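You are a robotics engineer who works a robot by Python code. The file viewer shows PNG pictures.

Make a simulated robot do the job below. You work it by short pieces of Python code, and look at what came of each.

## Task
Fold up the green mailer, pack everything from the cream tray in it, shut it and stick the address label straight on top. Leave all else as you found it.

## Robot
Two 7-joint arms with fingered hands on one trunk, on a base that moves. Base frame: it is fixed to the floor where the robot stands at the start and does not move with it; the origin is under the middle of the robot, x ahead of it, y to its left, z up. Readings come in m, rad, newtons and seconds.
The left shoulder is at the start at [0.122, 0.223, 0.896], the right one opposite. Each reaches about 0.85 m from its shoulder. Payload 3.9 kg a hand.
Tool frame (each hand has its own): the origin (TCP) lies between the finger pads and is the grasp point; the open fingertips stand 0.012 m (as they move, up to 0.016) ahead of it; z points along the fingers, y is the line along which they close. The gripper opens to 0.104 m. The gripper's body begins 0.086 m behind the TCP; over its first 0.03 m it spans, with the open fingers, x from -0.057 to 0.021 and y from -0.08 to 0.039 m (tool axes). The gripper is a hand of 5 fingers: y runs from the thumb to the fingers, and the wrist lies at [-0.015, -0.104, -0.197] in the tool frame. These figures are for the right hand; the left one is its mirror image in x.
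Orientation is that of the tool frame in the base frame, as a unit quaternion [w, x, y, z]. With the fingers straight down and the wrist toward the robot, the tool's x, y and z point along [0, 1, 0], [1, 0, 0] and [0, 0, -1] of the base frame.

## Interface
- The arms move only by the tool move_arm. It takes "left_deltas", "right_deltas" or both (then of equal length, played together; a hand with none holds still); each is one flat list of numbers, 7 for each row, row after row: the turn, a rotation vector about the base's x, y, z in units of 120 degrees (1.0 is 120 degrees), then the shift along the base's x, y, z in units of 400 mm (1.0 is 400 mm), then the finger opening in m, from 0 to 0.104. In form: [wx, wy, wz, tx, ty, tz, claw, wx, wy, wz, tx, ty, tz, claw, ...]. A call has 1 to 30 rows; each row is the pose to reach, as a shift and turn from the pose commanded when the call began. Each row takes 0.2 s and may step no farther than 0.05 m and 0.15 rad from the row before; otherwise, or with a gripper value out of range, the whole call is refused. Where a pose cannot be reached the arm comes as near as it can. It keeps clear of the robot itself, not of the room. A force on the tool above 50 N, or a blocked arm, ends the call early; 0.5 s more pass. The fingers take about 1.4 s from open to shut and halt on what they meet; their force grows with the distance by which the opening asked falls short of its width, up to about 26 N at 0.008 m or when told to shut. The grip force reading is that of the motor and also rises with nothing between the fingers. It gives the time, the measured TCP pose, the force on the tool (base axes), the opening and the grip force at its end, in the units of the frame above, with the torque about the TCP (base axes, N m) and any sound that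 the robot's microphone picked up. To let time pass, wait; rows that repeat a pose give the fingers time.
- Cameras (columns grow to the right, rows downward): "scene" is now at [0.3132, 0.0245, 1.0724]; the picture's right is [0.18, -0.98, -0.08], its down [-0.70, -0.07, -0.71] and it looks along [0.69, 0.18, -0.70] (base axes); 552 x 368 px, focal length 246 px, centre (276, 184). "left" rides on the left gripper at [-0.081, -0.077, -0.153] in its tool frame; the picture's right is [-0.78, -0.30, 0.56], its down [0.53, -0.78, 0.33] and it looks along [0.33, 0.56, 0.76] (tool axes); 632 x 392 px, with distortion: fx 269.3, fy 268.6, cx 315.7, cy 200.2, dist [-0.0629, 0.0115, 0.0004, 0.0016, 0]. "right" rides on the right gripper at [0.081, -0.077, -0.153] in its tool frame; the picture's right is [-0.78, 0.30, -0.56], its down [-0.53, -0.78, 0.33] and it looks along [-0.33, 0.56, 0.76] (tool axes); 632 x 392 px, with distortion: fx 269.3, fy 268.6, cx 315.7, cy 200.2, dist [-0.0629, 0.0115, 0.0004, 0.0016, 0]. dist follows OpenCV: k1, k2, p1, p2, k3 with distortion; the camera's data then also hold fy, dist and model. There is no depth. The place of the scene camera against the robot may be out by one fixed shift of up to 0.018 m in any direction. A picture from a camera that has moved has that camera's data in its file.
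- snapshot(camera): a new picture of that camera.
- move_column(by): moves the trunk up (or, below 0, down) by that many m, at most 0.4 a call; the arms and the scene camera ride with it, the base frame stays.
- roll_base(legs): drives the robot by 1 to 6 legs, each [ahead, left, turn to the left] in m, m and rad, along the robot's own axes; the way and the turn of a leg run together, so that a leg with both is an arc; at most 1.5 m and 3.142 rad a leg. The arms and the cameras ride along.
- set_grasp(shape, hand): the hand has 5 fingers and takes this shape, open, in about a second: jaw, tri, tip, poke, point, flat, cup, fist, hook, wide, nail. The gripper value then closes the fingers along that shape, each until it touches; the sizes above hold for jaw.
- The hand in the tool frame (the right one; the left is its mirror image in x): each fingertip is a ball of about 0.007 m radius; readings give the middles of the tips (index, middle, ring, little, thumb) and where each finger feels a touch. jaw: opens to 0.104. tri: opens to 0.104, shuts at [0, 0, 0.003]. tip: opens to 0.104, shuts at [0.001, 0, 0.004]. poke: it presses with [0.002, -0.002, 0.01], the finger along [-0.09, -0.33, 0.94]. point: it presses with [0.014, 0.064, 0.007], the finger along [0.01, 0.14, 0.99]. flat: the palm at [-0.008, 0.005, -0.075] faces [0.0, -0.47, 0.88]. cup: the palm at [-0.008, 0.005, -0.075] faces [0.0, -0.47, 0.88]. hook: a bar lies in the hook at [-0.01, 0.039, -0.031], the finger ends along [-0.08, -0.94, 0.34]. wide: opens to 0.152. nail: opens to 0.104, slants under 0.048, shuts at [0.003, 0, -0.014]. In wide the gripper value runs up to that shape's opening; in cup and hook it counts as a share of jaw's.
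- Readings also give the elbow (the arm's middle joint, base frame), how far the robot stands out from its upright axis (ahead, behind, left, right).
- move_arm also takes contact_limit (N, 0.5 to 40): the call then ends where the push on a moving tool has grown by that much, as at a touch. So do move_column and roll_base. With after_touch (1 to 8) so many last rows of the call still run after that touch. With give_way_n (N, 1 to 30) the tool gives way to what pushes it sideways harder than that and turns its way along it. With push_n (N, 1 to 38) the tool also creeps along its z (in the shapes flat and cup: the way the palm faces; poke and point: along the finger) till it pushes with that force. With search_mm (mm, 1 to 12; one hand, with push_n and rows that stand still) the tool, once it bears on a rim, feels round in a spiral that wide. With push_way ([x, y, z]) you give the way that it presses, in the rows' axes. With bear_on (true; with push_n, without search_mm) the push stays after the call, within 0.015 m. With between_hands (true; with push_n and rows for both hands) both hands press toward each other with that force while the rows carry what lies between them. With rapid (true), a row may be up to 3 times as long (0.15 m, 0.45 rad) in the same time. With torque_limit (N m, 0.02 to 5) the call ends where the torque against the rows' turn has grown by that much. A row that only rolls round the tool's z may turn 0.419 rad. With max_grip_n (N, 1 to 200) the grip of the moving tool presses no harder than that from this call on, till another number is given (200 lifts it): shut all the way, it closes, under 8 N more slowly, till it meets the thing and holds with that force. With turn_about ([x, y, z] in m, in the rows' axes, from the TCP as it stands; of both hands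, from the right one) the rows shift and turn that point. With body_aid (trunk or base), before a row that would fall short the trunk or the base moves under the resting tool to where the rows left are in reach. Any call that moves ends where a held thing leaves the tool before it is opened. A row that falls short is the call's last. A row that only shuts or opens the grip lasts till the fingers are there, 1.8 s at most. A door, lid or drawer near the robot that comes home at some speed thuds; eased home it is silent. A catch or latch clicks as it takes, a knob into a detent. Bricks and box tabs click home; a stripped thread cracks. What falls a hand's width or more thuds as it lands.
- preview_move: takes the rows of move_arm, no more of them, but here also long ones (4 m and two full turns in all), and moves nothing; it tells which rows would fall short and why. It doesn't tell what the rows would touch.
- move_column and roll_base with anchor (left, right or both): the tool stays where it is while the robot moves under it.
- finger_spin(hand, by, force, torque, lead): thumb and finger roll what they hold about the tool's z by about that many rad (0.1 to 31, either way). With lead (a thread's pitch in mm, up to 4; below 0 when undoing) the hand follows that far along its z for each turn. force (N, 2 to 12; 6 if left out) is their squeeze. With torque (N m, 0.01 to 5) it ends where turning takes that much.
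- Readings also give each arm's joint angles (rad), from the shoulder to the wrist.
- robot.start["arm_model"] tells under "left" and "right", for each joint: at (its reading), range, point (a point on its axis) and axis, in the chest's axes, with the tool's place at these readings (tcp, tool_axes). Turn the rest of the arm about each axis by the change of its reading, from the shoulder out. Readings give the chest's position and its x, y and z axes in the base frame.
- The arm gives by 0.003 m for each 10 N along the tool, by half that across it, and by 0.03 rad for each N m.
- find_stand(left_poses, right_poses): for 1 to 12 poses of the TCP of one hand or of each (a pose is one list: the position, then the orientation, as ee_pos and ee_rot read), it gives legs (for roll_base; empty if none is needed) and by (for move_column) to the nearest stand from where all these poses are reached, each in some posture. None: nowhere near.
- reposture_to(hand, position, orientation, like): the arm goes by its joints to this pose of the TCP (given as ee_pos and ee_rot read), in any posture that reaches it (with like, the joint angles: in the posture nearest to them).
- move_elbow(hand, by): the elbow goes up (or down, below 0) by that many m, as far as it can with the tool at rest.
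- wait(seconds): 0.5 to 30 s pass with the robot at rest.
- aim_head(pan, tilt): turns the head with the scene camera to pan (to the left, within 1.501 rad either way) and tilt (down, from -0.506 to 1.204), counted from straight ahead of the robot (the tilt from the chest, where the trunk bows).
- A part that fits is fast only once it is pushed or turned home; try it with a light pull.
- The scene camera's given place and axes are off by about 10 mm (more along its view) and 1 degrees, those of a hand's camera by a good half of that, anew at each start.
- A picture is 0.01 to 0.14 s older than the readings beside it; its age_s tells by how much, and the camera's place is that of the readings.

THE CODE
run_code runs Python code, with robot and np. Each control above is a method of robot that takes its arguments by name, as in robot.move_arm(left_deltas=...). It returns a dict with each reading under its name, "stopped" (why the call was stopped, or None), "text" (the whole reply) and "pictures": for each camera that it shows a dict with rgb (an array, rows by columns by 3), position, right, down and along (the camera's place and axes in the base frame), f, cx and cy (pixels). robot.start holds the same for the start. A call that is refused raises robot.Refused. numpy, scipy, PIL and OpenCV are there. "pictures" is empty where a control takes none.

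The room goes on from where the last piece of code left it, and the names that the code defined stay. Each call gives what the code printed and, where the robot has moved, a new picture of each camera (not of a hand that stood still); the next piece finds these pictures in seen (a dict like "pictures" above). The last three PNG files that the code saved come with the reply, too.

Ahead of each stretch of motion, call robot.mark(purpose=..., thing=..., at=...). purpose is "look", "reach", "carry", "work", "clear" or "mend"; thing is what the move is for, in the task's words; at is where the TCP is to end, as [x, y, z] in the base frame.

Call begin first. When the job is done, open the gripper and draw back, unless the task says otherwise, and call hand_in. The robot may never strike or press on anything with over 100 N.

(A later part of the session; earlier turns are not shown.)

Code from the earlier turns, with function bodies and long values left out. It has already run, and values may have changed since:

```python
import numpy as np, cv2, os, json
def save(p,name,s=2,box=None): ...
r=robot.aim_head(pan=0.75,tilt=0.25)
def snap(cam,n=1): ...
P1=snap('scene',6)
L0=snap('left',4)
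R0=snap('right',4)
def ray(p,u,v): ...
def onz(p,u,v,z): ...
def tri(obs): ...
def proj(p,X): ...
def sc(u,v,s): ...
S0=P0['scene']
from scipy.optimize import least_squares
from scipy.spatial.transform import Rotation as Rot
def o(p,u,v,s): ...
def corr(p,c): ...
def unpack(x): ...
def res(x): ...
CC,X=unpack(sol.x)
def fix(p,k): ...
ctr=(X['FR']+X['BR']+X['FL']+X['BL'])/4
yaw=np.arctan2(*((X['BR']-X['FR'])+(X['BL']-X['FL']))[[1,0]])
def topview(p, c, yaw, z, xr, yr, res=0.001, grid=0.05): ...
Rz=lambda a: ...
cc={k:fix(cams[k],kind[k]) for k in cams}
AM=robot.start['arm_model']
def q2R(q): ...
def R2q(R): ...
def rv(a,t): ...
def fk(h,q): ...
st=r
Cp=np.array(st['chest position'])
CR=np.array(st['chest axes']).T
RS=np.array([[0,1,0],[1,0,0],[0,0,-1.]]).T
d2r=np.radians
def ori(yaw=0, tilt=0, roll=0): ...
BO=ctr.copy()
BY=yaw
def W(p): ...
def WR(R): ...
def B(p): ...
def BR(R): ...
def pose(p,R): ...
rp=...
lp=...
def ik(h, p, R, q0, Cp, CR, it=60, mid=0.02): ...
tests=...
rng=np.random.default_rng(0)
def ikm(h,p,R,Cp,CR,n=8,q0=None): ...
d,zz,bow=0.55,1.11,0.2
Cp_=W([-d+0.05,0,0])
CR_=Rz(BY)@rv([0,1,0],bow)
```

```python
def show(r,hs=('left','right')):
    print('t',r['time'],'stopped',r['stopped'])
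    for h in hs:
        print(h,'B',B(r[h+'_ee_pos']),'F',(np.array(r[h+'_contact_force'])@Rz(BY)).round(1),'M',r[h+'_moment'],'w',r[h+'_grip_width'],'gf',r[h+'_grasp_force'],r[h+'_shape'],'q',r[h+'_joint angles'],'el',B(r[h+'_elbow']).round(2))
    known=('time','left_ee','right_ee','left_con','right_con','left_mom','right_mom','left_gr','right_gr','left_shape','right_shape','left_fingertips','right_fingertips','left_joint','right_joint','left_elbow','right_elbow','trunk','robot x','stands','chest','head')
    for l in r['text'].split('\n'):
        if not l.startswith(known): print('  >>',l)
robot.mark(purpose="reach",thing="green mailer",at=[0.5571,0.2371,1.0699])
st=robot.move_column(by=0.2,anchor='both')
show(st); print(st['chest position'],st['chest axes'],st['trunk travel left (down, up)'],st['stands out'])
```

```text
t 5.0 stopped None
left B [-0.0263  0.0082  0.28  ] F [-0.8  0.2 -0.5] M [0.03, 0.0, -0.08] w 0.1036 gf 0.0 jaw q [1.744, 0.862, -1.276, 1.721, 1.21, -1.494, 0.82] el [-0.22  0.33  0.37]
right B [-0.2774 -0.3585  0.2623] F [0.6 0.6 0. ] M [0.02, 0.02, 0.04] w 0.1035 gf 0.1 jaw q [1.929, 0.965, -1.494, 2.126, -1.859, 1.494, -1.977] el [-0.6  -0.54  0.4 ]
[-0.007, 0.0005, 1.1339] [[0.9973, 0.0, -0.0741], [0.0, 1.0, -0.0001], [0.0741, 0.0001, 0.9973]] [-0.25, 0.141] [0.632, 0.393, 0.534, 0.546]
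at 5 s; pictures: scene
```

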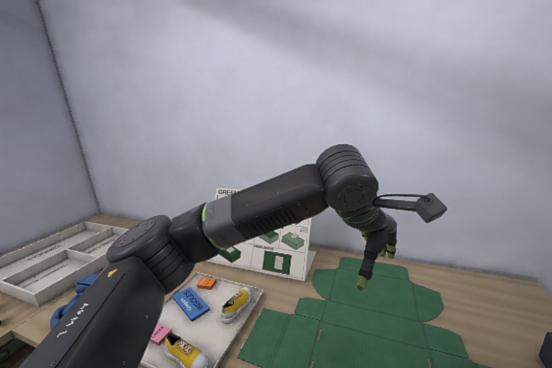

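```python
P2=snap('scene',4)
save(P2,'a.png',8,(120,255,280,368))
save(P2,'b.png',3)
tests=[('right',[-0.15,-0.03,0.01],ori(0,25)),('right',[-0.15,-0.03,0.01],ori(15,25)),('right',[-0.06,-0.05,0.08],ori(0,-25)),('right',[-0.07,-0.2,0.01],ori(0,25)),('right',[-0.07,-0.2,0.01],ori(30,25)),('right',[0.14,-0.19,0.01],ori(60,25)),('right',[0.14,-0.19,0.01],ori(80,25)),('right',[0.0,-0.12,0.06],ori(90,0)),('right',[0.09,-0.1,0.3],ori(60,60)),('right',[0,-0.05,0.01],ori(45,0)),('right',[0.02,-0.42,0.075],ori(0,60)),('right',[-0.05,0,0.09],ori(0,60)),('right',[0.1,0,0.33],ori(0,45)),('left',[0.1,0.53,0.02],ori(0,0)),('left',[-0.12,0.45,0.03],ori(0,0))]
for d in (0.54,0.50,0.47):
    Cp_=W([-d,0,0]);Cp_[2]=1.134;CR_=Rz(BY)@rv([0,1,0],0.074)
    print(d)
    for h,p,R in tests:
        o_=[t for t in ikm(h,W(p),WR(R),Cp_,CR_,4,np.array([1.2,0.8,-1.2,1.7,1.2,-1.2,0.5]))]
        print('  ',h,p,R[:,2].round(2),[(round(mg,2),q.round(1)) for mg,q,el in o_[:1]])
```

```text
0.54
   right [-0.15, -0.03, 0.01] [ 0.42  0.   -0.91] [(np.float64(0.3), array([ 0.1,  0.2, -0.9,  2.2,  2.5,  1.4, -2.3]))]
   right [-0.15, -0.03, 0.01] [ 0.41  0.11 -0.91] [(np.float64(0.23), array([ 0.4,  0.5, -1.1,  2.3, -0.4, -1.3,  1. ]))]
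   right [-0.06, -0.05, 0.08] [-0.42  0.   -0.91] [(np.float64(0.58), array([ 1.6,  0.4, -1.6,  1.6,  1.3, -1.4,  1.2]))]
   right [-0.07, -0.2, 0.01] [ 0.42  0.   -0.91] [(np.float64(0.31), array([ 0.7,  1. , -1.3,  2.2, -0.2, -1.2,  1.5]))]
   right [-0.07, -0.2, 0.01] [ 0.37  0.21 -0.91] [(np.float64(0.44), array([ 1. ,  1.2, -1.5,  2.1, -0.1, -0.4,  1.3]))]
   right [0.14, -0.19, 0.01] [ 0.21  0.37 -0.91] [(np.float64(0.57), array([ 1. ,  0.3, -0.4,  0.6,  1.6, -1.1, -1.4]))]
   right [0.14, -0.19, 0.01] [ 0.07  0.42 -0.91] []
   right [0.0, -0.12, 0.06] [ 0.  0. -1.] [(np.float64(0.8), array([ 1.3,  0.6, -1.3,  1.3, -1.3,  1.2,  2.1]))]
   right [0.09, -0.1, 0.3] [ 0.43  0.75 -0.5 ] [(np.float64(1.08), array([ 1.5,  0.8, -1.5,  1.4,  0.2,  0.5,  1.3]))]
   right [0, -0.05, 0.01] [ 0.  0. -1.] [(np.float64(0.91), array([ 1.1,  0.5, -1.2,  1.6,  1. , -1. ,  0.2]))]
   right [0.02, -0.42, 0.075] [ 0.87  0.   -0.5 ] [(np.float64(0.82), array([-0. ,  0.6,  0.1,  1.7, -0.4,  0.1,  1. ]))]
   right [-0.05, 0, 0.09] [ 0.87  0.   -0.5 ] [(np.float64(0.59), array([ 0.4,  0.2, -1.1,  1.9, -1.2, -1.1,  1.3]))]
   right [0.1, 0, 0.33] [ 0.71  0.   -0.71] [(np.float64(0.57), array([ 1.6,  0.3, -1.3,  1.7,  0.1, -1.4,  1.3]))]
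   left [0.1, 0.53, 0.02] [ 0.  0. -1.] [(np.float64(0.66), array([ 1.2,  0.8, -0.9,  0.7,  1.3, -0.9, -0.3]))]
   left [-0.12, 0.45, 0.03] [ 0.  0. -1.] [(np.float64(0.56), array([ 0.8,  1.6, -1.1,  2. ,  1. , -0.6,  0.6]))]
0.5
   right [-0.15, -0.03, 0.01] [ 0.42  0.   -0.91] [(np.float64(0.22), array([ 0. ,  0.2, -1. ,  2.3, -0.8, -1.4,  0.9]))]
   right [-0.15, -0.03, 0.01] [ 0.41  0.11 -0.91] [(np.float64(0.15), array([ 0.3,  0.5, -1.1,  2.4, -0.5, -1.3,  1. ]))]
   right [-0.06, -0.05, 0.08] [-0.42  0.   -0.91] [(np.float64(0.54), array([ 1.6,  0.5, -1.6,  1.8,  1.3, -1.5,  1.3]))]
   right [-0.07, -0.2, 0.01] [ 0.42  0.   -0.91] [(np.float64(0.2), array([ 0.4,  1. , -1. ,  2.3, -0.3, -1.2,  1.4]))]
   right [-0.07, -0.2, 0.01] [ 0.37  0.21 -0.91] [(np.float64(0.32), array([-0.1,  0.2,  0.2,  2.2,  0.8, -1.1, -0.6]))]
   right [0.14, -0.19, 0.01] [ 0.21  0.37 -0.91] [(np.float64(0.93), array([ 1.3,  0.7, -1.5,  1. , -0.5,  0.7,  1.6]))]
   right [0.14, -0.19, 0.01] [ 0.07  0.42 -0.91] []
   right [0.0, -0.12, 0.06] [ 0.  0. -1.] [(np.float64(0.81), array([ 1.5,  0.7, -1.6,  1.5, -1.2,  1. ,  2.2]))]
   right [0.09, -0.1, 0.3] [ 0.43  0.75 -0.5 ] [(np.float64(0.89), array([ 1.5,  0.9, -1.5,  1.6,  0.3,  0.4,  1.2]))]
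   right [0, -0.05, 0.01] [ 0.  0. -1.] [(np.float64(0.74), array([ 1.1,  0.6, -1.2,  1.8,  0.9, -1. ,  0.3]))]
   right [0.02, -0.42, 0.075] [ 0.87  0.   -0.5 ] [(np.float64(0.71), array([-0.1,  0.5,  0.3,  1.8, -1. ,  0.1,  1.6]))]
   right [-0.05, 0, 0.09] [ 0.87  0.   -0.5 ] [(np.float64(0.5), array([ 0.3,  0.2, -1.1,  2. , -1.3, -1.2,  1.3]))]
   right [0.1, 0, 0.33] [ 0.71  0.   -0.71] [(np.float64(0.43), array([ 1.5,  0.3, -1.2,  1.9,  0.1, -1.6,  1.2]))]
   left [0.1, 0.53, 0.02] [ 0.  0. -1.] [(np.float64(0.95), array([ 1. ,  1. , -0.9,  1. ,  1.3, -0.9, -0.1]))]
   left [-0.12, 0.45, 0.03] [ 0.  0. -1.] [(np.float64(0.45), array([ 0.7,  1.7, -1.1,  2.1,  1. , -0.5,  0.8]))]
0.47
   right [-0.15, -0.03, 0.01] [ 0.42  0.   -0.91] [(np.float64(0.18), array([-0.1,  0.2, -1. ,  2.3, -0.9, -1.4,  0.9]))]
   right [-0.15, -0.03, 0.01] [ 0.41  0.11 -0.91] [(np.float64(0.1), array([ 0.2,  0.5, -1.2,  2.4, -0.6, -1.4,  1. ]))]
   right [-0.06, -0.05, 0.08] [-0.42  0.   -0.91] [(np.float64(0.53), array([ 1.6,  0.5, -1.6,  1.9,  1.3, -1.5,  1.4]))]
   right [-0.07, -0.2, 0.01] [ 0.42  0.   -0.91] [(np.float64(0.12), array([ 0.4,  1. , -1.1,  2.4, -0.3, -1.3,  1.5]))]
   right [-0.07, -0.2, 0.01] [ 0.37  0.21 -0.91] [(np.float64(0.24), array([-0.2,  0.2,  0.2,  2.3,  0.8, -1.1, -0.5]))]
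   right [0.14, -0.19, 0.01] [ 0.21  0.37 -0.91] [(np.float64(1.04), array([ 0.9,  0.7, -0.9,  1.2, -1.2,  0.8,  2. ]))]
   right [0.14, -0.19, 0.01] [ 0.07  0.42 -0.91] [(np.float64(0.64), array([ 1.2,  0.5, -1.2,  0.7, -0.8,  1.2,  1.5]))]
   right [0.0, -0.12, 0.06] [ 0.  0. -1.] [(np.float64(0.76), array([ 1.1,  0.7, -1.1,  1.7,  1.7, -1.3, -0.8]))]
   right [0.09, -0.1, 0.3] [ 0.43  0.75 -0.5 ] [(np.float64(0.75), array([ 0.8,  0.6, -0.3,  1.8,  1.8, -0.7, -0.7]))]
   right [0, -0.05, 0.01] [ 0.  0. -1.] [(np.float64(0.63), array([ 1. ,  0.6, -1.2,  1.9,  0.9, -1.1,  0.4]))]
   right [0.02, -0.42, 0.075] [ 0.87  0.   -0.5 ] [(np.float64(0.42), array([ 0. ,  0. ,  0.7,  1.9,  1.4, -0.7, -1.3]))]
   right [-0.05, 0, 0.09] [ 0.87  0.   -0.5 ] [(np.float64(0.45), array([ 0.4,  0.3, -1.3,  2.1, -1.3, -1.4,  1.3]))]
   right [0.1, 0, 0.33] [ 0.71  0.   -0.71] [(np.float64(0.38), array([ 1. , -0. , -0.7,  2. , -0.3, -1.6,  0.6]))]
   left [0.1, 0.53, 0.02] [ 0.  0. -1.] [(np.float64(1.12), array([ 1. ,  1.1, -0.9,  1.2,  1.4, -0.8, -0.1]))]
   left [-0.12, 0.45, 0.03] [ 0.  0. -1.] [(np.float64(0.38), array([ 0.7,  1.8, -1.2,  2.1,  0.9, -0.4,  0.9]))]
at 5 s; pictures: a.png, b.png
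```

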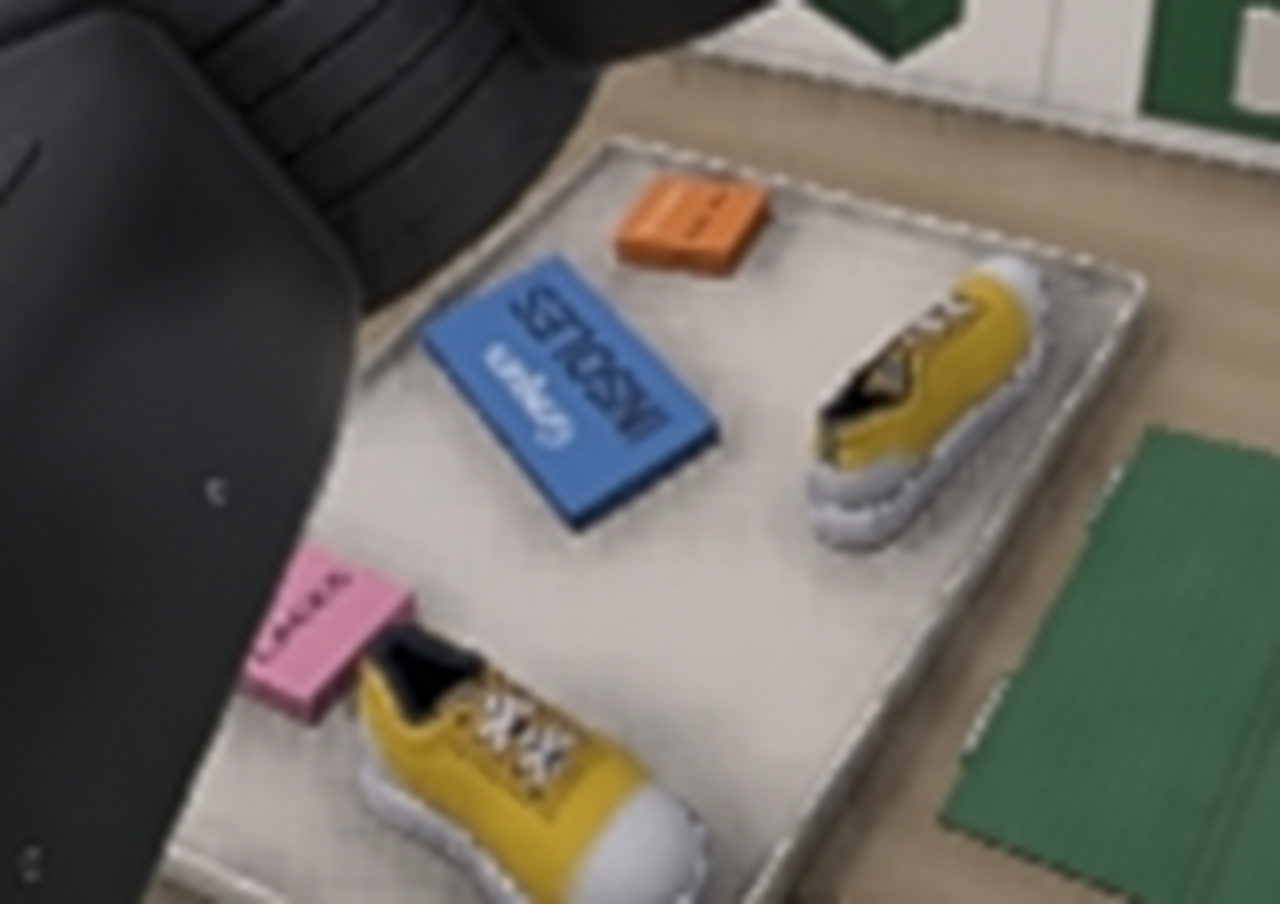

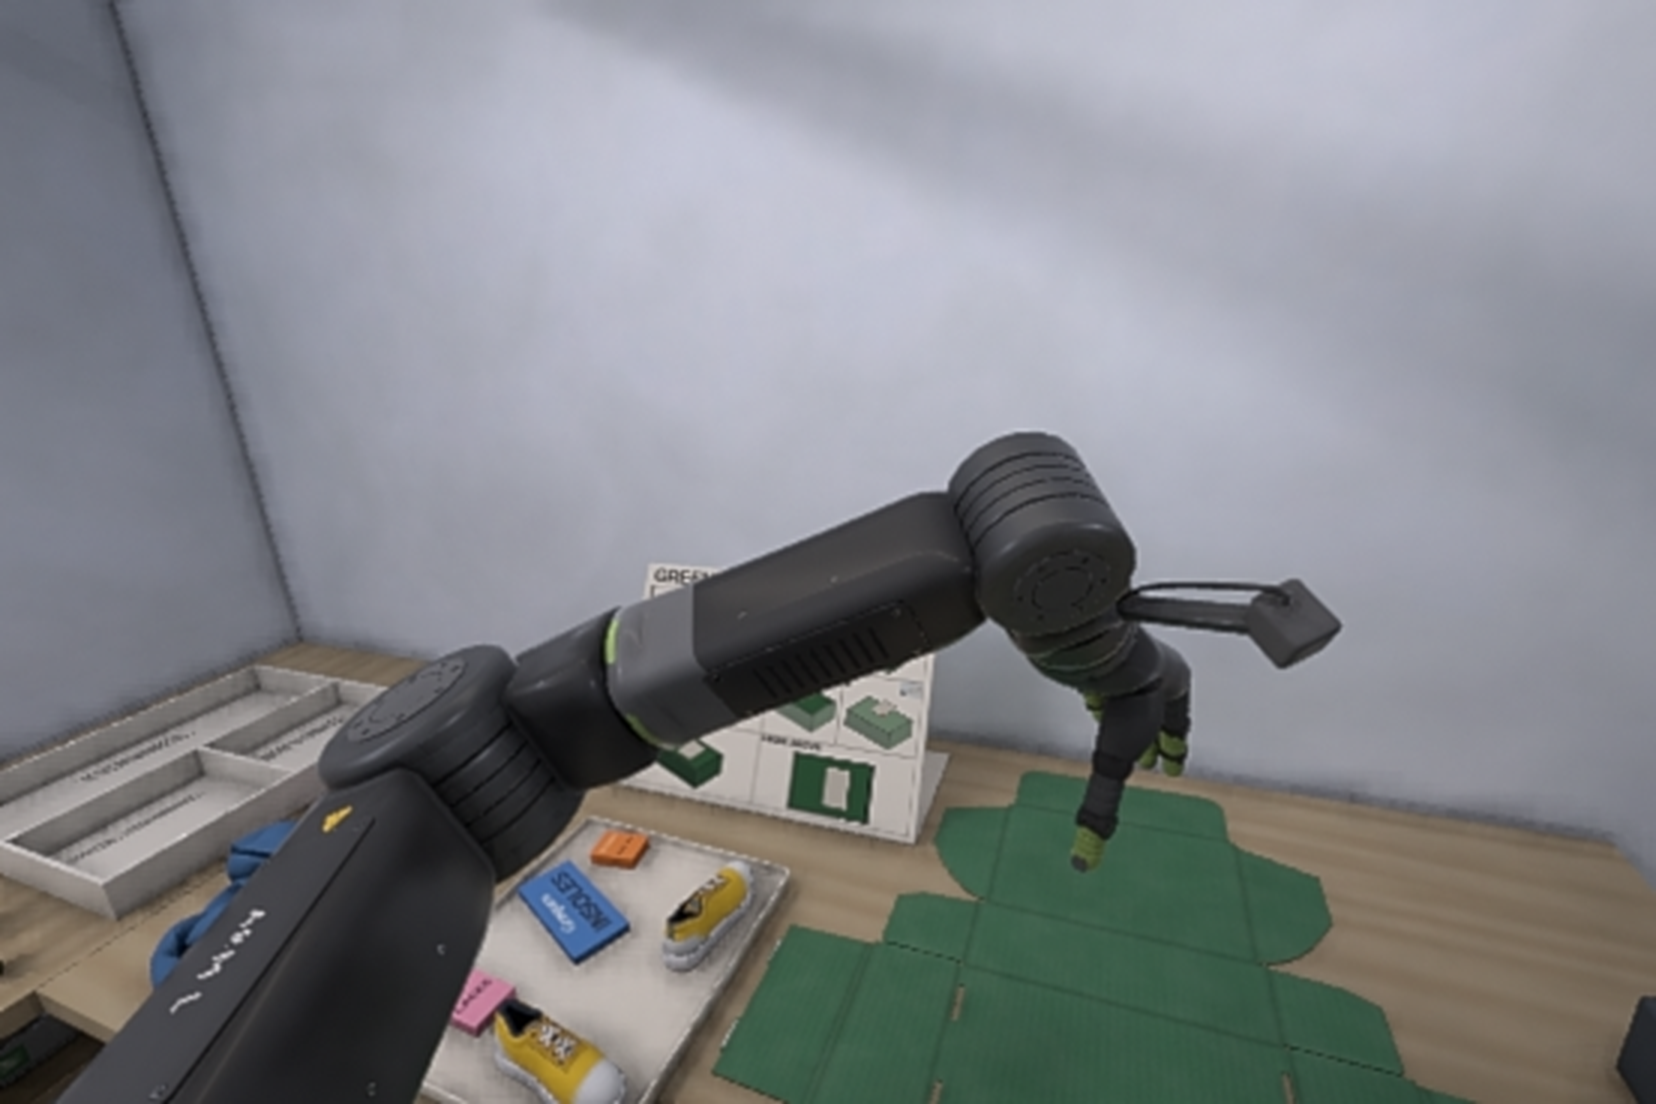

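```python
print('shelf',B(tri([(cc['S0'],1193/3,1008/3),(cc['R0'],608/3,150+356/3)])[0]))
robot.mark(purpose="reach",thing="green mailer",at=[float(v) for v in W([0.055,0.237,0.28])])
st=robot.roll_base(legs=[[0.124,0.031,0.382]])
show(st); print(st['robot x, y, heading'],B(st['chest position']))
st=robot.aim_head(pan=0.0,tilt=0.85)
P3=snap('scene',4); print({a:b for a,b in P3.items() if a!='rgb'})
save(P3,'a.png',3)
```

```text
shelf [-0.1605 -0.478  -0.703 ]
t 7.2 stopped None
left B [0.0491 0.24   0.2791] F [-0.5  0.5 -0.2] M [0.03, -0.01, 0.01] w 0.1036 gf 0.1 jaw q [1.744, 0.86, -1.276, 1.721, 1.21, -1.496, 0.82] el [-0.25  0.46  0.37]
right B [-0.0494 -0.1953  0.2621] F [0.4 0.1 0.1] M [-0.01, -0.03, -0.01] w 0.1036 gf 0.0 jaw q [1.932, 0.963, -1.492, 2.126, -1.857, 1.496, -1.977] el [-0.28 -0.48  0.4 ]
[0.1126, 0.0574, 0.383] [-0.5131  0.0018  0.3442]
{'position': array([0.2297, 0.1001, 1.3097]), 'right': array([ 0.3712, -0.9286,  0.    ]), 'down': array([-0.7401, -0.2959, -0.6039]), 'along': array([ 0.5607,  0.2241, -0.7971]), 'f': 246.5, 'cx': 276.0, 'cy': 184.0, 'age_s': 0.017}
at 9 s; pictures: scene, right, left, a.png
```

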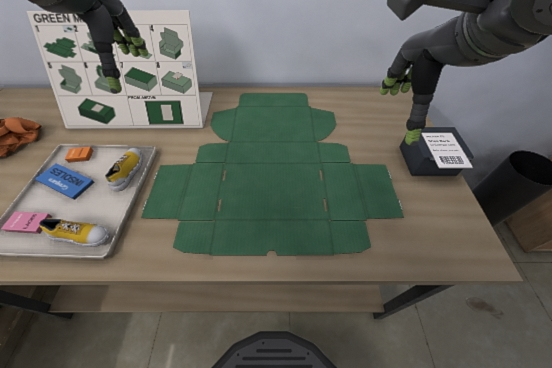

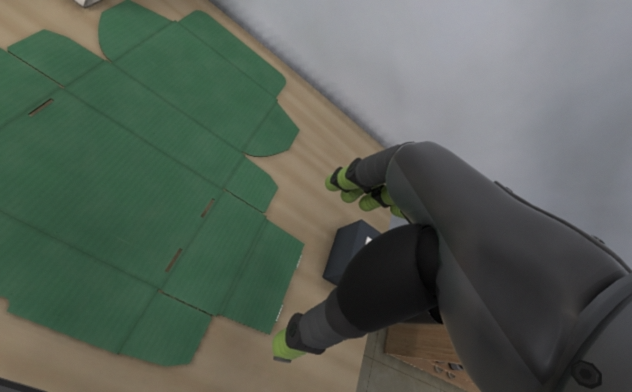

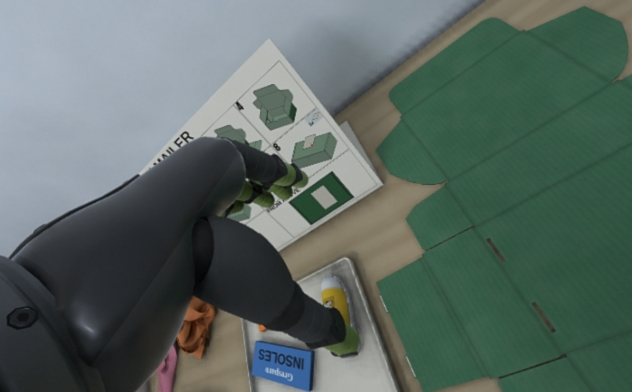

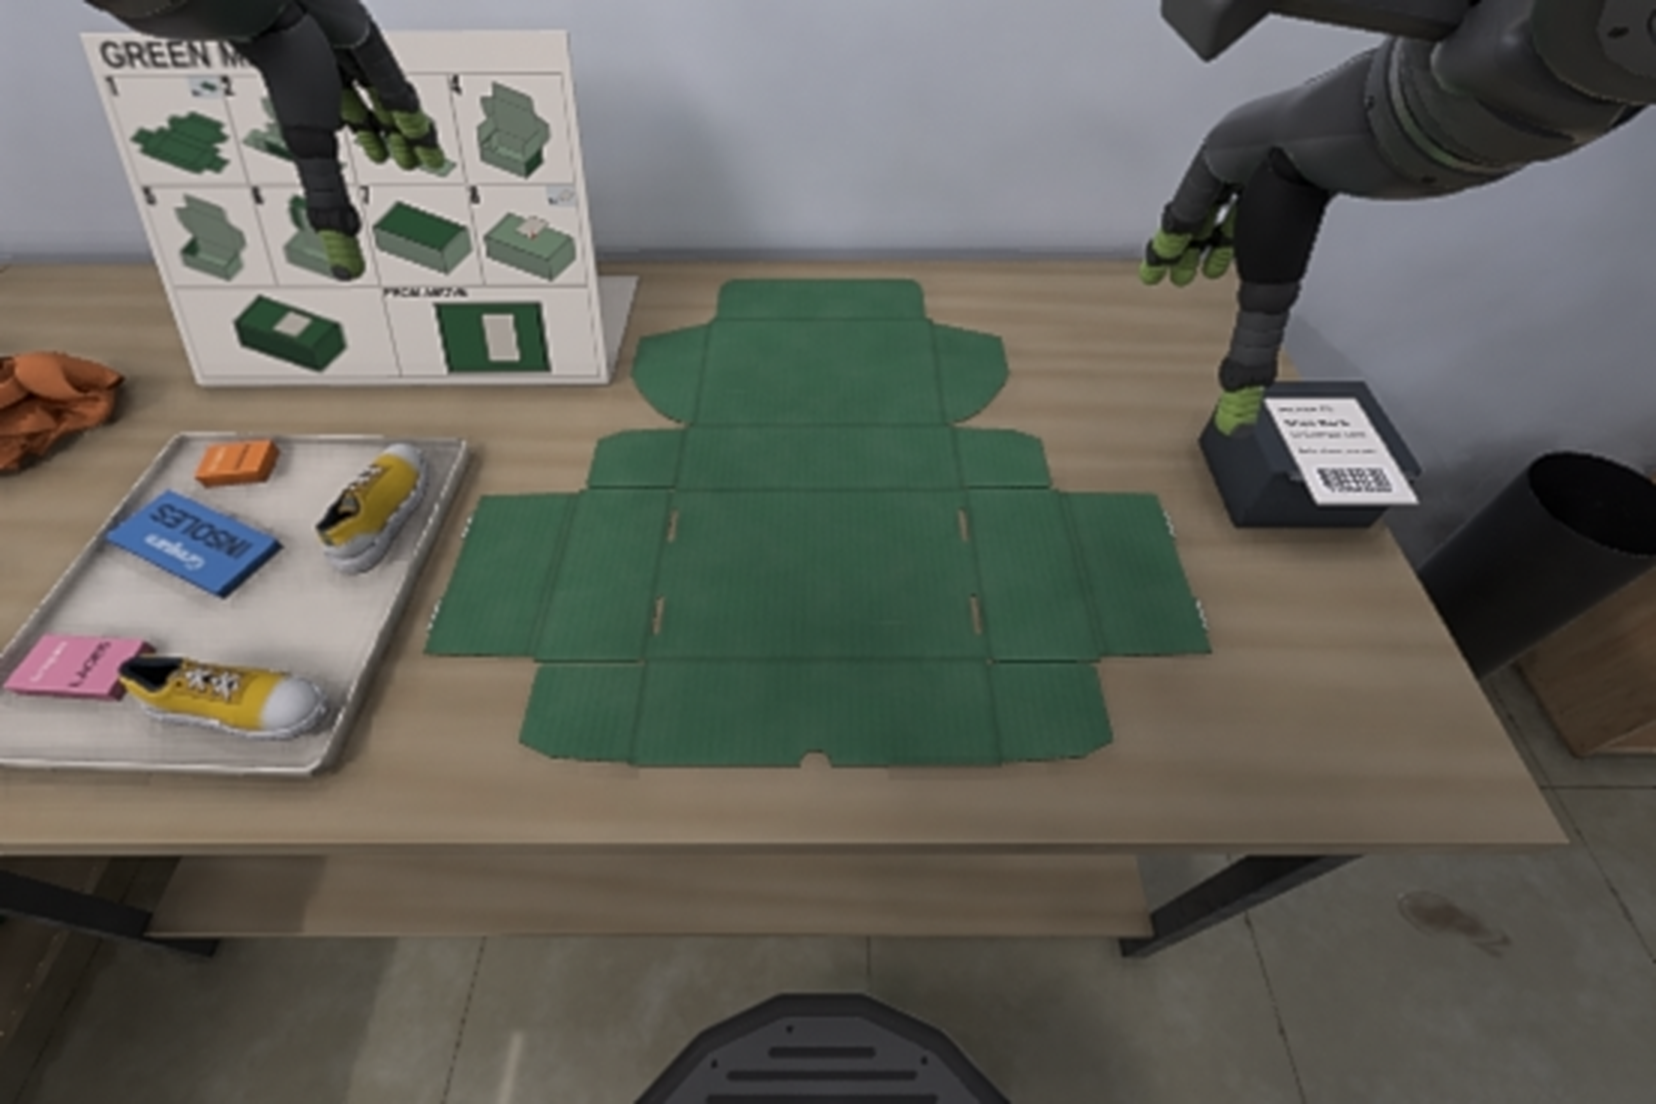

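```python
from scipy.ndimage import map_coordinates
L1=snap('left',4);R1=snap('right',4)
def green(p):
    a=np.asarray(p['rgb']).astype(float); return (a[...,1]-a[...,0])/(a[...,1]+a[...,0]+10)
def samp(g,uv): return map_coordinates(g,[uv[...,1]-0.5,uv[...,0]-0.5],order=1,mode='constant',cval=np.nan)
# half outline (x,|y|), segments oriented so that the outside is on the left when y>0
segs0=np.array([[-.169,.02,-.169,.125],[-.1665,.135,-.163,.183],[-.146,.212,-.096,.212],[-.0838,.228,-.0805,.298],[-.025,.303,.025,.303],[.0805,.298,.0838,.228],[.096,.212,.146,.212],[.163,.183,.1655,.16],[.25,.195,.30,.195],[.307,.19,.326,.13],[.345,.117,.395,.117],[.416,.095,.416,0.0]])
def outline(off):
    P=[];N=[];I=[]
    for i,(x0,y0,x1,y1) in enumerate(segs0):
        L=np.hypot(x1-x0,y1-y0);n=np.array([-(y1-y0),x1-x0])/L
        for t in np.linspace(0,1,max(3,int(L/0.008))):
            for s in(1,-1):
                p=np.array([x0+t*(x1-x0),y0+t*(y1-y0)])+off[i]*n
                P.append([p[0],s*p[1],0]);N.append([n[0],s*n[1],0]);I.append(i)
    return np.array(P),np.array(N),np.array(I)
def find_edges(p,PW,NW,rad=5):
    g=green(p);a=np.asarray(p['rgb']).astype(float)
    uv=proj(p,PW);tn=np.cross([0,0,1],NW);t2=proj(p,PW+0.001*tn)-uv;n2=proj(p,PW+0.001*NW)-uv
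    t2/=np.linalg.norm(t2,axis=1)[:,None]+1e-9;n2-=t2*(n2*t2).sum(1)[:,None];n2/=np.linalg.norm(n2,axis=1)[:,None]+1e-9
    ss=np.arange(-rad,rad+.01,.25);Q=uv[:,None]+ss[None,:,None]*n2[:,None]
    gg=samp(a[...,1]-a[...,0],Q);out=[]
    for i in range(len(uv)):
        v=gg[i]
        if np.isnan(v).any():continue
        vi,vo=v[:4].mean(),v[-4:].mean()
        if vi<22 or vo>-6 or v[:4].std()>3:continue
        m=(vi+vo)/2;k=np.argmax(v<m)
        s=ss[k-1]+.25*(v[k-1]-m)/(v[k-1]-v[k]);out.append((i,uv[i]+s*n2[i],n2[i]))
    return out
pics=[(S0,'scene',0),(P1,'scene',0),(L0,'left',0),(R0,'right',0),(P2,'scene',0),(P3,'scene',1),(L1,'left',1),(R1,'right',1)]
def unp(x): return {'scene':x[0:9],'left':x[9:15],'right':x[15:21]},x[21],[x[22:25],x[25:28]],x[28:40]
def cfix(p,k,C,hd):
    c=np.array(C[k])
    if len(c)>6:c[6:9]=Rz(hd)@c[6:9]
    return corr(p,c)
x=np.r_[CC['scene'],CC['left'],CC['right'],0.7905,ctr[:2],yaw,ctr[:2],yaw,np.zeros(12)]
for rad in(9,6,4):
    C,z,bp,off=unp(x);P,N,I=outline(off);E=[]
    for p,k,j in pics:
        PW=P@Rz(bp[j][2]).T+np.r_[bp[j][:2],z];E.append(find_edges(cfix(p,k,C,0.383*j),PW,N@Rz(bp[j][2]).T,rad))
    def rs(x):
        C,z,bp,off=unp(x);P,N,I=outline(off);r=[]
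        for (p,k,j),e in zip(pics,E):
            if not e: continue
            idx=[a[0] for a in e];uv=proj(cfix(p,k,C,0.383*j),P[idx]@Rz(bp[j][2]).T+np.r_[bp[j][:2],z])
            r+=list(((uv-np.array([a[1] for a in e]))*np.array([a[2] for a in e])).sum(1)/0.7)
        r+=list(C['scene']/np.array([.006,.006,.01,.012,.012,.012,.008,.008,.008]))
        for k in('left','right'): r+=list(C[k]/np.array([.003,.003,.005,.007,.007,.007]))
        r+=list(off/0.003)
        return np.array(r)
    s=least_squares(rs,x,loss='soft_l1');x=s.x
    print([len(e) for e in E],np.sqrt(np.mean(s.fun**2)))
C,z,bp,off=unp(x);print(C,z,bp,off,np.sqrt(np.diag(np.linalg.inv(s.jac.T@s.jac)))[21:28])
```

```text
[122, 100, 76, 46, 67, 140, 74, 113] 0.3279081453277458
[129, 112, 88, 47, 85, 171, 82, 120] 0.30930087588350125
[153, 138, 81, 47, 91, 172, 82, 121] 0.29802220170693994
{'scene': array([ 0.0117,  0.0033,  0.0275, -0.0078,  0.0048,  0.008 ,  0.0039,  0.0053,  0.006 ]), 'left': array([-0.0006,  0.0013,  0.0011, -0.0043, -0.0034,  0.0063]), 'right': array([ 0.0011,  0.0012,  0.002 , -0.0036, -0.0129, -0.0004])} 0.7873858056588899 [array([0.5817, 0.2431, 0.3762]), array([0.5804, 0.2387, 0.3713])] [ 0.0004  0.0006  0.001  -0.0002  0.0015  0.0003  0.0001  0.0002  0.0004  0.0019 -0.0002 -0.0013] [0.0031 0.003  0.0025 0.0011 0.003  0.0025 0.0011]
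at 9 s; pictures: none, as the robot has not moved
```

```python
CC={k:np.array(v) for k,v in C.items()}; CC['scene'][6:9]=Rz(0.383)@CC['scene'][6:9]
BO=np.r_[bp[1][:2],z-0.0015];BY=bp[1][2]
robot.mark(purpose="reach",thing="green mailer's front wall",at=[float(v) for v in W([-0.15,-0.04,0.02])])
st=robot.set_grasp(shape='nail',hand='right')
show(st);print(st['right_fingertips'])
Rn=snap('right',3);save(Rn,'a.png',4,(230,100,480,380))
Sn=snap('scene',3);save(Sn,'b.png',8,(360,0,520,160))
```

```text
t 9.6 stopped None
left B [0.0504 0.2395 0.2838] F [-0.1  0.3  0.1] M [-0.01, -0.01, 0.02] w 0.1036 gf 0.1 jaw q [1.744, 0.86, -1.276, 1.719, 1.21, -1.496, 0.82] el [-0.25  0.46  0.38]
right B [-0.045  -0.1968  0.2668] F [ 0.2 -0.4  0.4] M [0.0, -0.01, -0.01] w 0.1032 gf 0.0 nail q [1.932, 0.963, -1.492, 2.126, -1.857, 1.496, -1.977] el [-0.27 -0.48  0.4 ]
[[0.0006, 0.058, 0.0026], [-0.0091, -0.0025, -0.0432], [-0.0249, -0.008, -0.0497], [-0.0371, -0.01, -0.0563], [0.0003, -0.0586, 0.0014]]
at 10 s; pictures: scene, a.png, b.png
```

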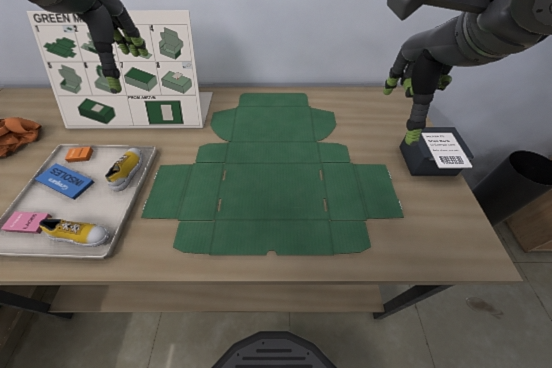

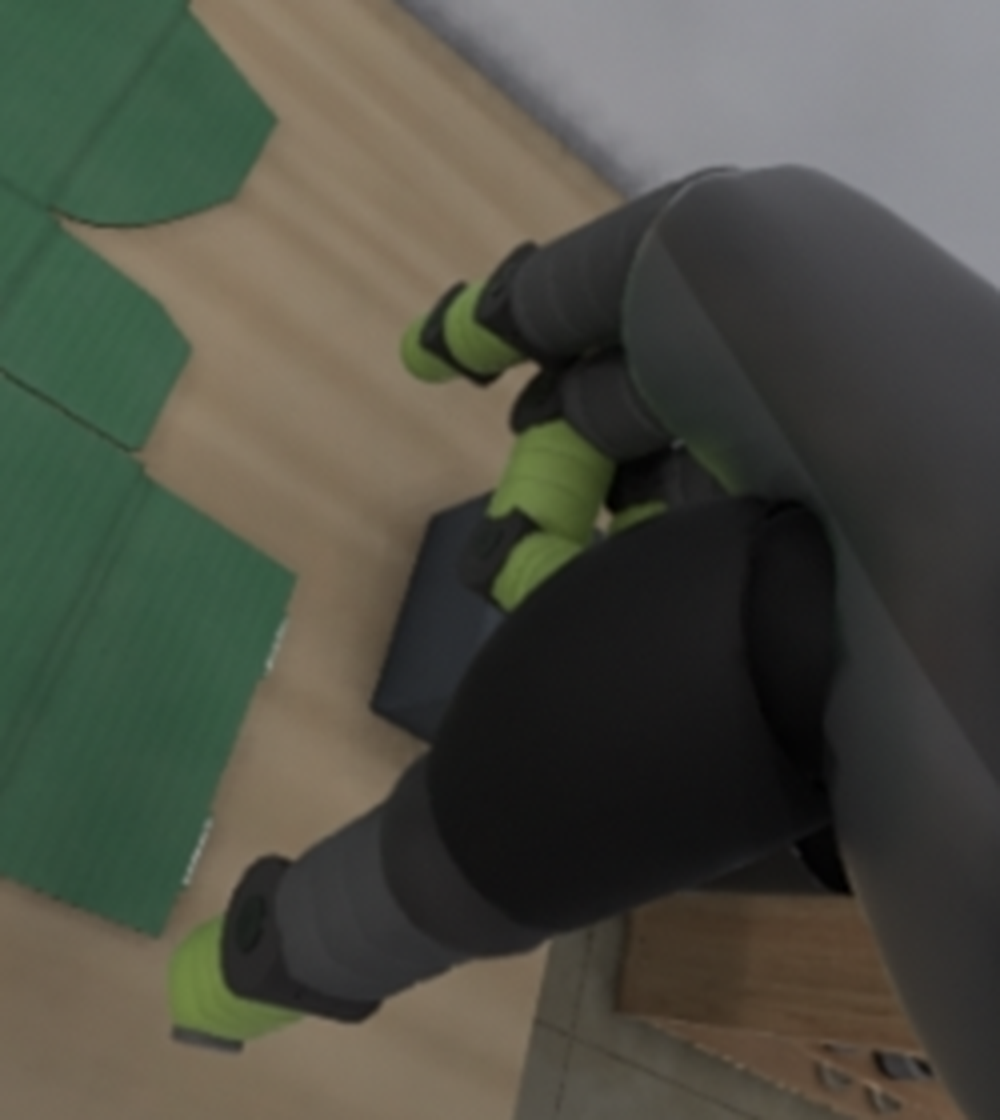

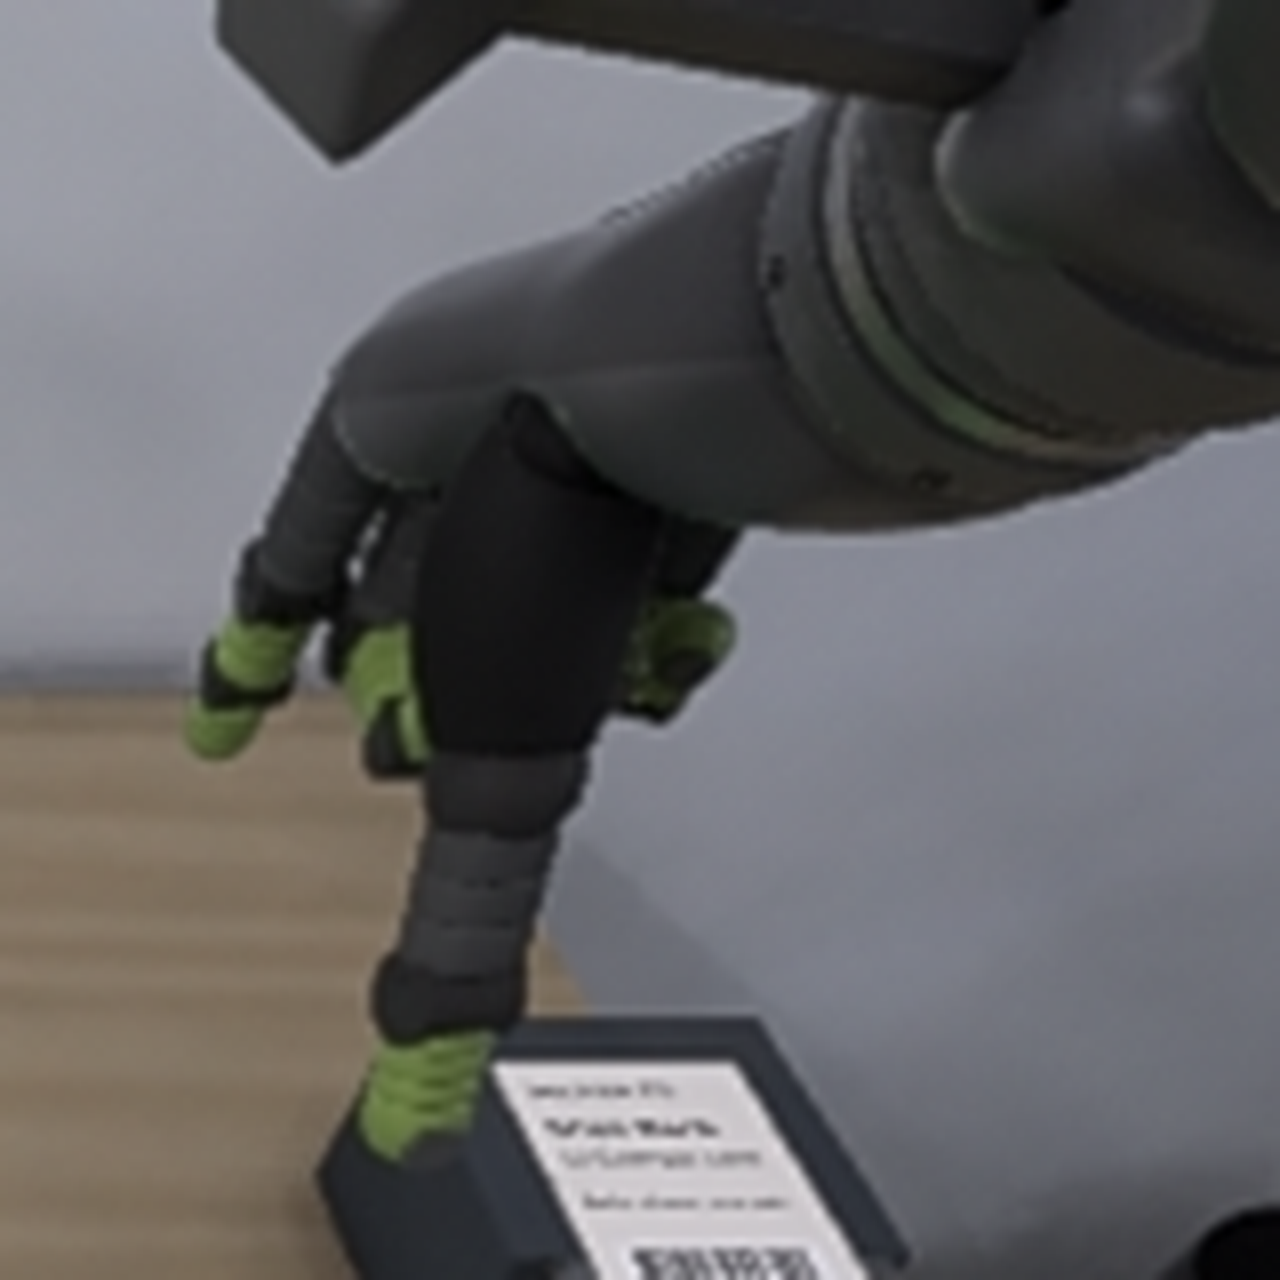

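```python
from scipy.spatial.transform import Slerp
cmd={}
def sync(r,hs=('left','right'),grip=False):
    for h in hs:
        g=cmd[h][2] if (h in cmd and not grip) else min(0.104,r[h+'_grip_width'])
        cmd[h]=[np.array(r[h+'_ee_pos']),q2R(r[h+'_ee_rot']),g]
sync(st,grip=True)
def cur(h): return B(cmd[h][0]),BR(cmd[h][1]),cmd[h][2]
def ang(Ra,Rb): return np.linalg.norm(Rot.from_matrix(Ra@Rb.T).as_rotvec())
def path(h,wps,step=0.035,astep=0.12,start=None):
    """wps: (p,R,g[,step]) in box frame -> list of poses"""
    p0,R0_,g0=start if start is not None else cur(h);out=[]
    for w in wps:
        p1=p0 if w[0] is None else np.array(w[0],float);R1_=R0_ if w[1] is None else w[1];g1=g0 if w[2] is None else w[2]
        s=w[3] if len(w)>3 else step
        n=max(1,int(np.ceil(max(np.linalg.norm(p1-p0)/s,ang(R1_,R0_)/astep)-1e-6)))
        dv=Rot.from_matrix(R1_@R0_.T).as_rotvec()
        for i in range(1,n+1):
            t=i/n;out.append((p0+t*(p1-p0),Rot.from_rotvec(dv*t).as_matrix()@R0_,g0+t*(g1-g0)))
        p0,R0_,g0=p1,R1_,g1
    return out
def rows(h,ps):
    p0,R0_,_=cmd[h];o=[]
    for p,R,g in ps:
        o+=list(Rot.from_matrix(WR(R)@R0_.T).as_rotvec()/d2r(120))+list((W(p)-p0)/0.4)+[float(np.clip(g,0,0.152))]
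    return [float(v) for v in o]
def stretch(h,ps,n):
    if len(ps)==n:return ps
    al=[cur(h)]+ps;o=[]
    for t in np.linspace(0,len(ps),n+1)[1:]:
        i=min(int(t),len(ps)-1);f=t-i;a,b=al[i],al[i+1]
        o.append((a[0]+f*(b[0]-a[0]),Rot.from_rotvec(f*Rot.from_matrix(b[1]@a[1].T).as_rotvec()).as_matrix()@a[1],a[2]+f*(b[2]-a[2])))
    return o
def prep(L,R):
    d={h:p for h,p in(('left',L),('right',R)) if p}
    n=max(len(p) for p in d.values());return {h:stretch(h,p,n) for h,p in d.items()}
def prev(L=None,R=None):
    d=prep(L,R);r=robot.preview_move(**{h+'_deltas':rows(h,p) for h,p in d.items()});print('preview',len(next(iter(d.values()))),r['text']);return r
def go(L=None,R=None,quiet=False,**kw):
    global st
    d=prep(L,R);n=len(next(iter(d.values())))
    for k in range(0,n,30):
        st=robot.move_arm(**{h+'_deltas':rows(h,p[k:k+30]) for h,p in d.items()},**kw)
        for h,p in d.items():
            e=p[k:k+30][-1];cmd[h]=[W(e[0]),WR(e[1]),e[2]]
            err=np.linalg.norm(np.array(st[h+'_ee_pos'])-cmd[h][0]);ea=ang(q2R(st[h+'_ee_rot']),cmd[h][1])
            if st['stopped'] or 'push_n' in kw or 'give_way_n' in kw: sync(st,[h])
            elif err>0.004 or ea>0.03: print('!! off',h,round(err,4),round(ea,3))
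        if st['stopped']:break
    if not quiet: show(st,list(d))
    return st
def mark(purpose,thing,p): robot.mark(purpose=purpose,thing=thing,at=[float(v) for v in W(p)])
def meas(h,r=None):
    r=r or st;return B(r[h+'_ee_pos']),BR(q2R(r[h+'_ee_rot']))
def tips(h,r=None):
    r=r or st;p,R=meas(h,r);return p+np.array(r[h+'_fingertips'])@R.T
def chest(): return np.array(st['chest position']),np.array(st['chest axes']).T
pre=np.array([-0.165,-0.05,0.13]);Rpre=ori(5,15)
for mg,q,el in ikm('right',W(pre),WR(Rpre),*chest(),8): print(round(mg,2),q.round(2),B(el).round(2))
for mg,q,el in ikm('right',W([-0.15,-0.05,0.0]),WR(ori(5,20)),*chest(),8): print(round(mg,2),q.round(2),B(el).round(2))
prev(R=path('right',[(pre,Rpre,0.045),([-0.15,-0.05,0.01],ori(5,20),None)]))
```

```text
0.2 [ 0.47  0.52 -1.3   2.31 -0.42 -1.59  1.23] [-0.35 -0.37  0.08]
0.2 [-0.07  0.21 -0.76  2.31 -0.57 -1.28  0.66] [-0.5  -0.28  0.02]
0.2 [-0.16  0.11 -0.68  2.31 -0.58 -1.2   0.53] [-0.53 -0.25  0.02]
0.2 [-0.21  0.04 -0.63  2.31 -0.58 -1.15  0.45] [-0.55 -0.23  0.03]
0.02 [ 1.74  0.01 -2.54  2.31 -2.84  1.69 -0.49] [-0.14 -0.21  0.36]
preview 11 right hand would fall short: row 5, 6, 7, 8, 9 (row 5: joint 4 at its end (1 is at the shoulder); short by 0.009 m and 0.017 rad; another posture of the arm reaches the last pose; with body_aid the robot looks for a place from which the rows are in reach)
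right fingertips at the last pose, as now bent (base frame): [[0.508, 0.164, 0.814], [0.447, 0.123, 0.836], [0.447, 0.105, 0.841], [0.449, 0.093, 0.847], [0.409, 0.114, 0.774]]
at 10 s; pictures: scene
```

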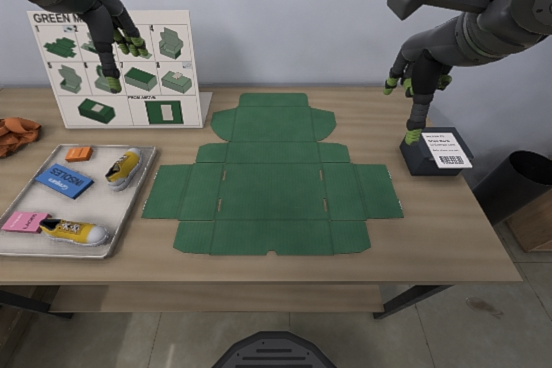

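```python
def jpath(h,q1,n=10):
    q0=np.array(st[h+'_joint angles']);Cp,CR=chest()
    for t in np.linspace(0,1,n+1):
        p,R,P,A=fk(h,q0+t*(q1-q0));s=1 if h=='right' else -1
        print(round(t,1),'tcp',B(Cp+CR@p).round(3),'z',(Rz(-BY)@CR@R[:,2]).round(2),'wr',B(Cp+CR@P[5]).round(2),'cam',B(Cp+CR@(p+R@[s*.081,-.077,-.153])).round(2))
pre=np.array([-0.115,-0.035,0.09]);Rpre=ori(0,8)
for s0 in([0.9,0.6,-1.4,2.2,0,-1.4,1.2],[1.5,0.6,-1.6,2.2,0.5,-1.4,1.4]):
    q,e,er,mg,el=ik('right',W(pre),WR(Rpre),s0,*chest());print(q,e,er,mg,B(el))
jpath('right',q)
```

```text
[ 1.3718  0.4409 -1.6154  2.2968  0.5116 -1.8073  1.7502] 2.339755514347753e-16 3.4927186144896015e-16 0.1998142042226514 [-0.177  -0.3451  0.2637]
[ 1.4729  0.4325 -1.7085  2.2968  0.5652 -1.7567  1.8368] 8.804469334467935e-17 2.8738543497201605e-16 0.21648212134387945 [-0.1697 -0.3426  0.2917]
0.0 tcp [-0.047 -0.196  0.268] z [ 0. -0. -1.] wr [-0.15 -0.21  0.47] cam [-0.12 -0.12  0.42]
0.1 tcp [-0.088 -0.081  0.258] z [-0.21  0.49 -0.84] wr [-0.15 -0.19  0.44] cam [-0.12 -0.09  0.44]
0.2 tcp [-0.133  0.007  0.286] z [-0.36  0.84 -0.41] wr [-0.15 -0.17  0.42] cam [-0.1  -0.08  0.45]
0.3 tcp [-0.154  0.062  0.335] z [-0.27  0.96  0.12] wr [-0.16 -0.15  0.4 ] cam [-0.07 -0.09  0.42]
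0.4 tcp [-0.14   0.088  0.375] z [0.09 0.88 0.47] wr [-0.16 -0.13  0.38] cam [-0.07 -0.09  0.36]
0.5 tcp [-0.103  0.094  0.383] z [0.55 0.7  0.46] wr [-0.17 -0.12  0.36] cam [-0.09 -0.07  0.29]
0.6 tcp [-0.063  0.087  0.352] z [0.86 0.49 0.14] wr [-0.18 -0.1   0.34] cam [-0.15 -0.05  0.25]
0.7 tcp [-0.04   0.071  0.29 ] z [ 0.9   0.31 -0.32] wr [-0.2  -0.09  0.32] cam [-0.2  -0.01  0.24]
0.8 tcp [-0.043  0.047  0.215] z [ 0.69  0.18 -0.7 ] wr [-0.21 -0.07  0.3 ] cam [-0.23  0.02  0.24]
0.9 tcp [-0.071  0.012  0.143] z [ 0.39  0.08 -0.92] wr [-0.23 -0.06  0.28] cam [-0.23  0.04  0.25]
1.0 tcp [-0.115 -0.035  0.09 ] z [ 0.14 -0.   -0.99] wr [-0.25 -0.05  0.27] cam [-0.21  0.05  0.23]
at 10 s; pictures: none, as the robot has not moved
```

```python
mark("reach","green mailer's front wall",pre)
like=[1.35,0.45,-1.6,2.3,0.5,-1.8,1.73]
try:
    st=robot.reposture_to(hand='right',position=[float(v) for v in W(pre)],orientation=R2q(WR(Rpre)),like=like)
    sync(st,['right']);show(st)
    mark("reach","green mailer's base",[0.0,0.08,0.01])
    st=robot.set_grasp(shape='poke',hand='left');print(st['left_fingertips'],st['left_grip_width'])
except robot.Refused as e: print(e)
```

```text
t 15.4 stopped None
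left B [0.0509 0.2397 0.2841] F [0.4 0.5 0. ] M [0.03, -0.02, -0.02] w 0.1036 gf 0.1 jaw q [1.745, 0.86, -1.274, 1.719, 1.21, -1.497, 0.82] el [-0.25  0.46  0.38]
right B [-0.1162 -0.0354  0.0892] F [-0.2 -0.3  0.2] M [-0.04, 0.01, 0.01] w 0.1037 gf 0.0 nail q [1.295, 0.445, -1.543, 2.306, 0.466, -1.845, 1.686] el [-0.18 -0.34  0.24]
[[-0.0021, 0.0058, 0.0052], [0.0092, -0.0038, -0.044], [0.0252, -0.0058, -0.0497], [0.0383, -0.0083, -0.0562], [-0.0105, 0.0017, -0.0385]] 0.0
at 17 s; pictures: scene, right, left
```

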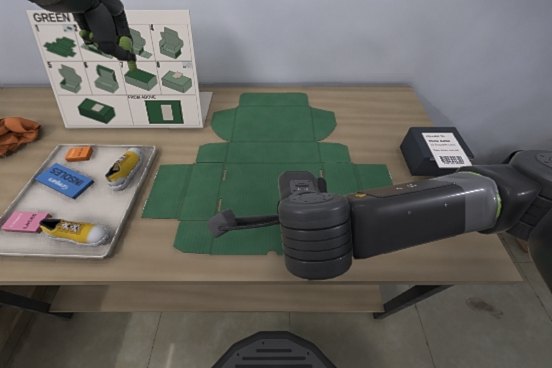

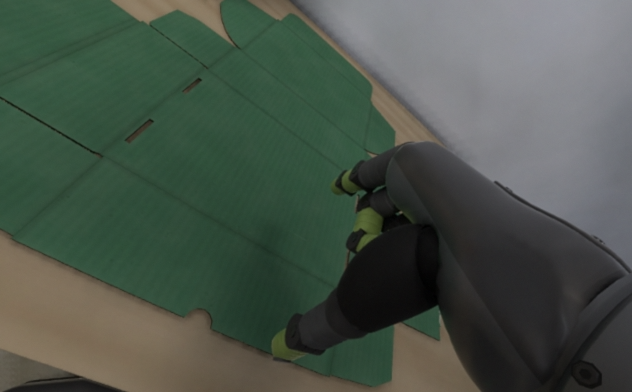

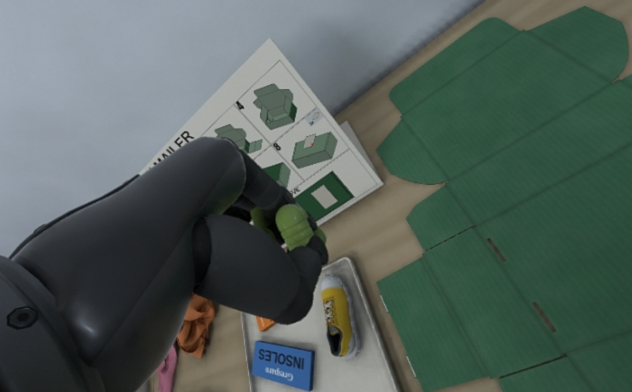

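```python
Rl=ori(-70,10)
L=path('left',[([0.02,0.14,0.15],ori(-45,8),None),([0.0,0.08,0.03],Rl,None)])
R=path('right',[([-0.155,-0.035,0.04],ori(0,15),0.045)])
r=prev(L,R)
if 'short' not in r['text']:
    mark("reach","green mailer's base and front wall",[0.0,0.08,0.03])
    go(L,R);print(st['right_fingertips'],st['left_fingertips'])
    Rn=snap('right',3);save(Rn,'a.png',6,(230,150,430,350))
    Ln=snap('left',3);save(Ln,'b.png',2.5)
```

```text
preview 11 every row is in reach
left fingertips at the last pose, as now bent (base frame): [[0.554, 0.305, 0.814], [0.551, 0.326, 0.861], [0.56, 0.339, 0.867], [0.567, 0.351, 0.871], [0.539, 0.309, 0.855]]
right fingertips at the last pose, as now bent (base frame): [[0.502, 0.172, 0.84], [0.438, 0.137, 0.871], [0.439, 0.12, 0.878], [0.441, 0.108, 0.885], [0.396, 0.13, 0.809]]
t 20.4 stopped None
left B [0.0005 0.0776 0.0321] F [-0.2 -0.3  1.1] M [-0.01, 0.01, 0.01] w 0.0 gf 0.1 poke q [1.185, 0.733, -1.346, 1.632, 1.611, -0.752, -0.538] el [-0.24  0.43  0.24]
right B [-0.1541 -0.0341  0.0406] F [0.4 0.4 0.9] M [0.03, -0.01, 0.01] w 0.0442 gf 0.1 nail q [1.182, 0.389, -1.791, 2.358, 0.124, -1.941, 1.822] el [-0.2  -0.33  0.21]
  >> left joints allow a turn about the tool's z of: [2.618, -3.142]
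  >> right joints allow a turn about the tool's z of: [0.0, -1.745]
[[0.0012, 0.0297, -0.0139], [-0.0085, -0.0047, -0.0464], [-0.0251, -0.0068, -0.0541], [-0.0372, -0.008, -0.0624], [0.0019, -0.0304, -0.0148]] [[-0.0022, -0.0014, 0.0036], [0.0082, -0.0024, -0.0467], [0.0252, -0.0073, -0.0555], [0.0371, -0.0096, -0.0612], [-0.0059, -0.0029, -0.0408]]
at 20 s; pictures: scene, right, left, a.png, b.png
```

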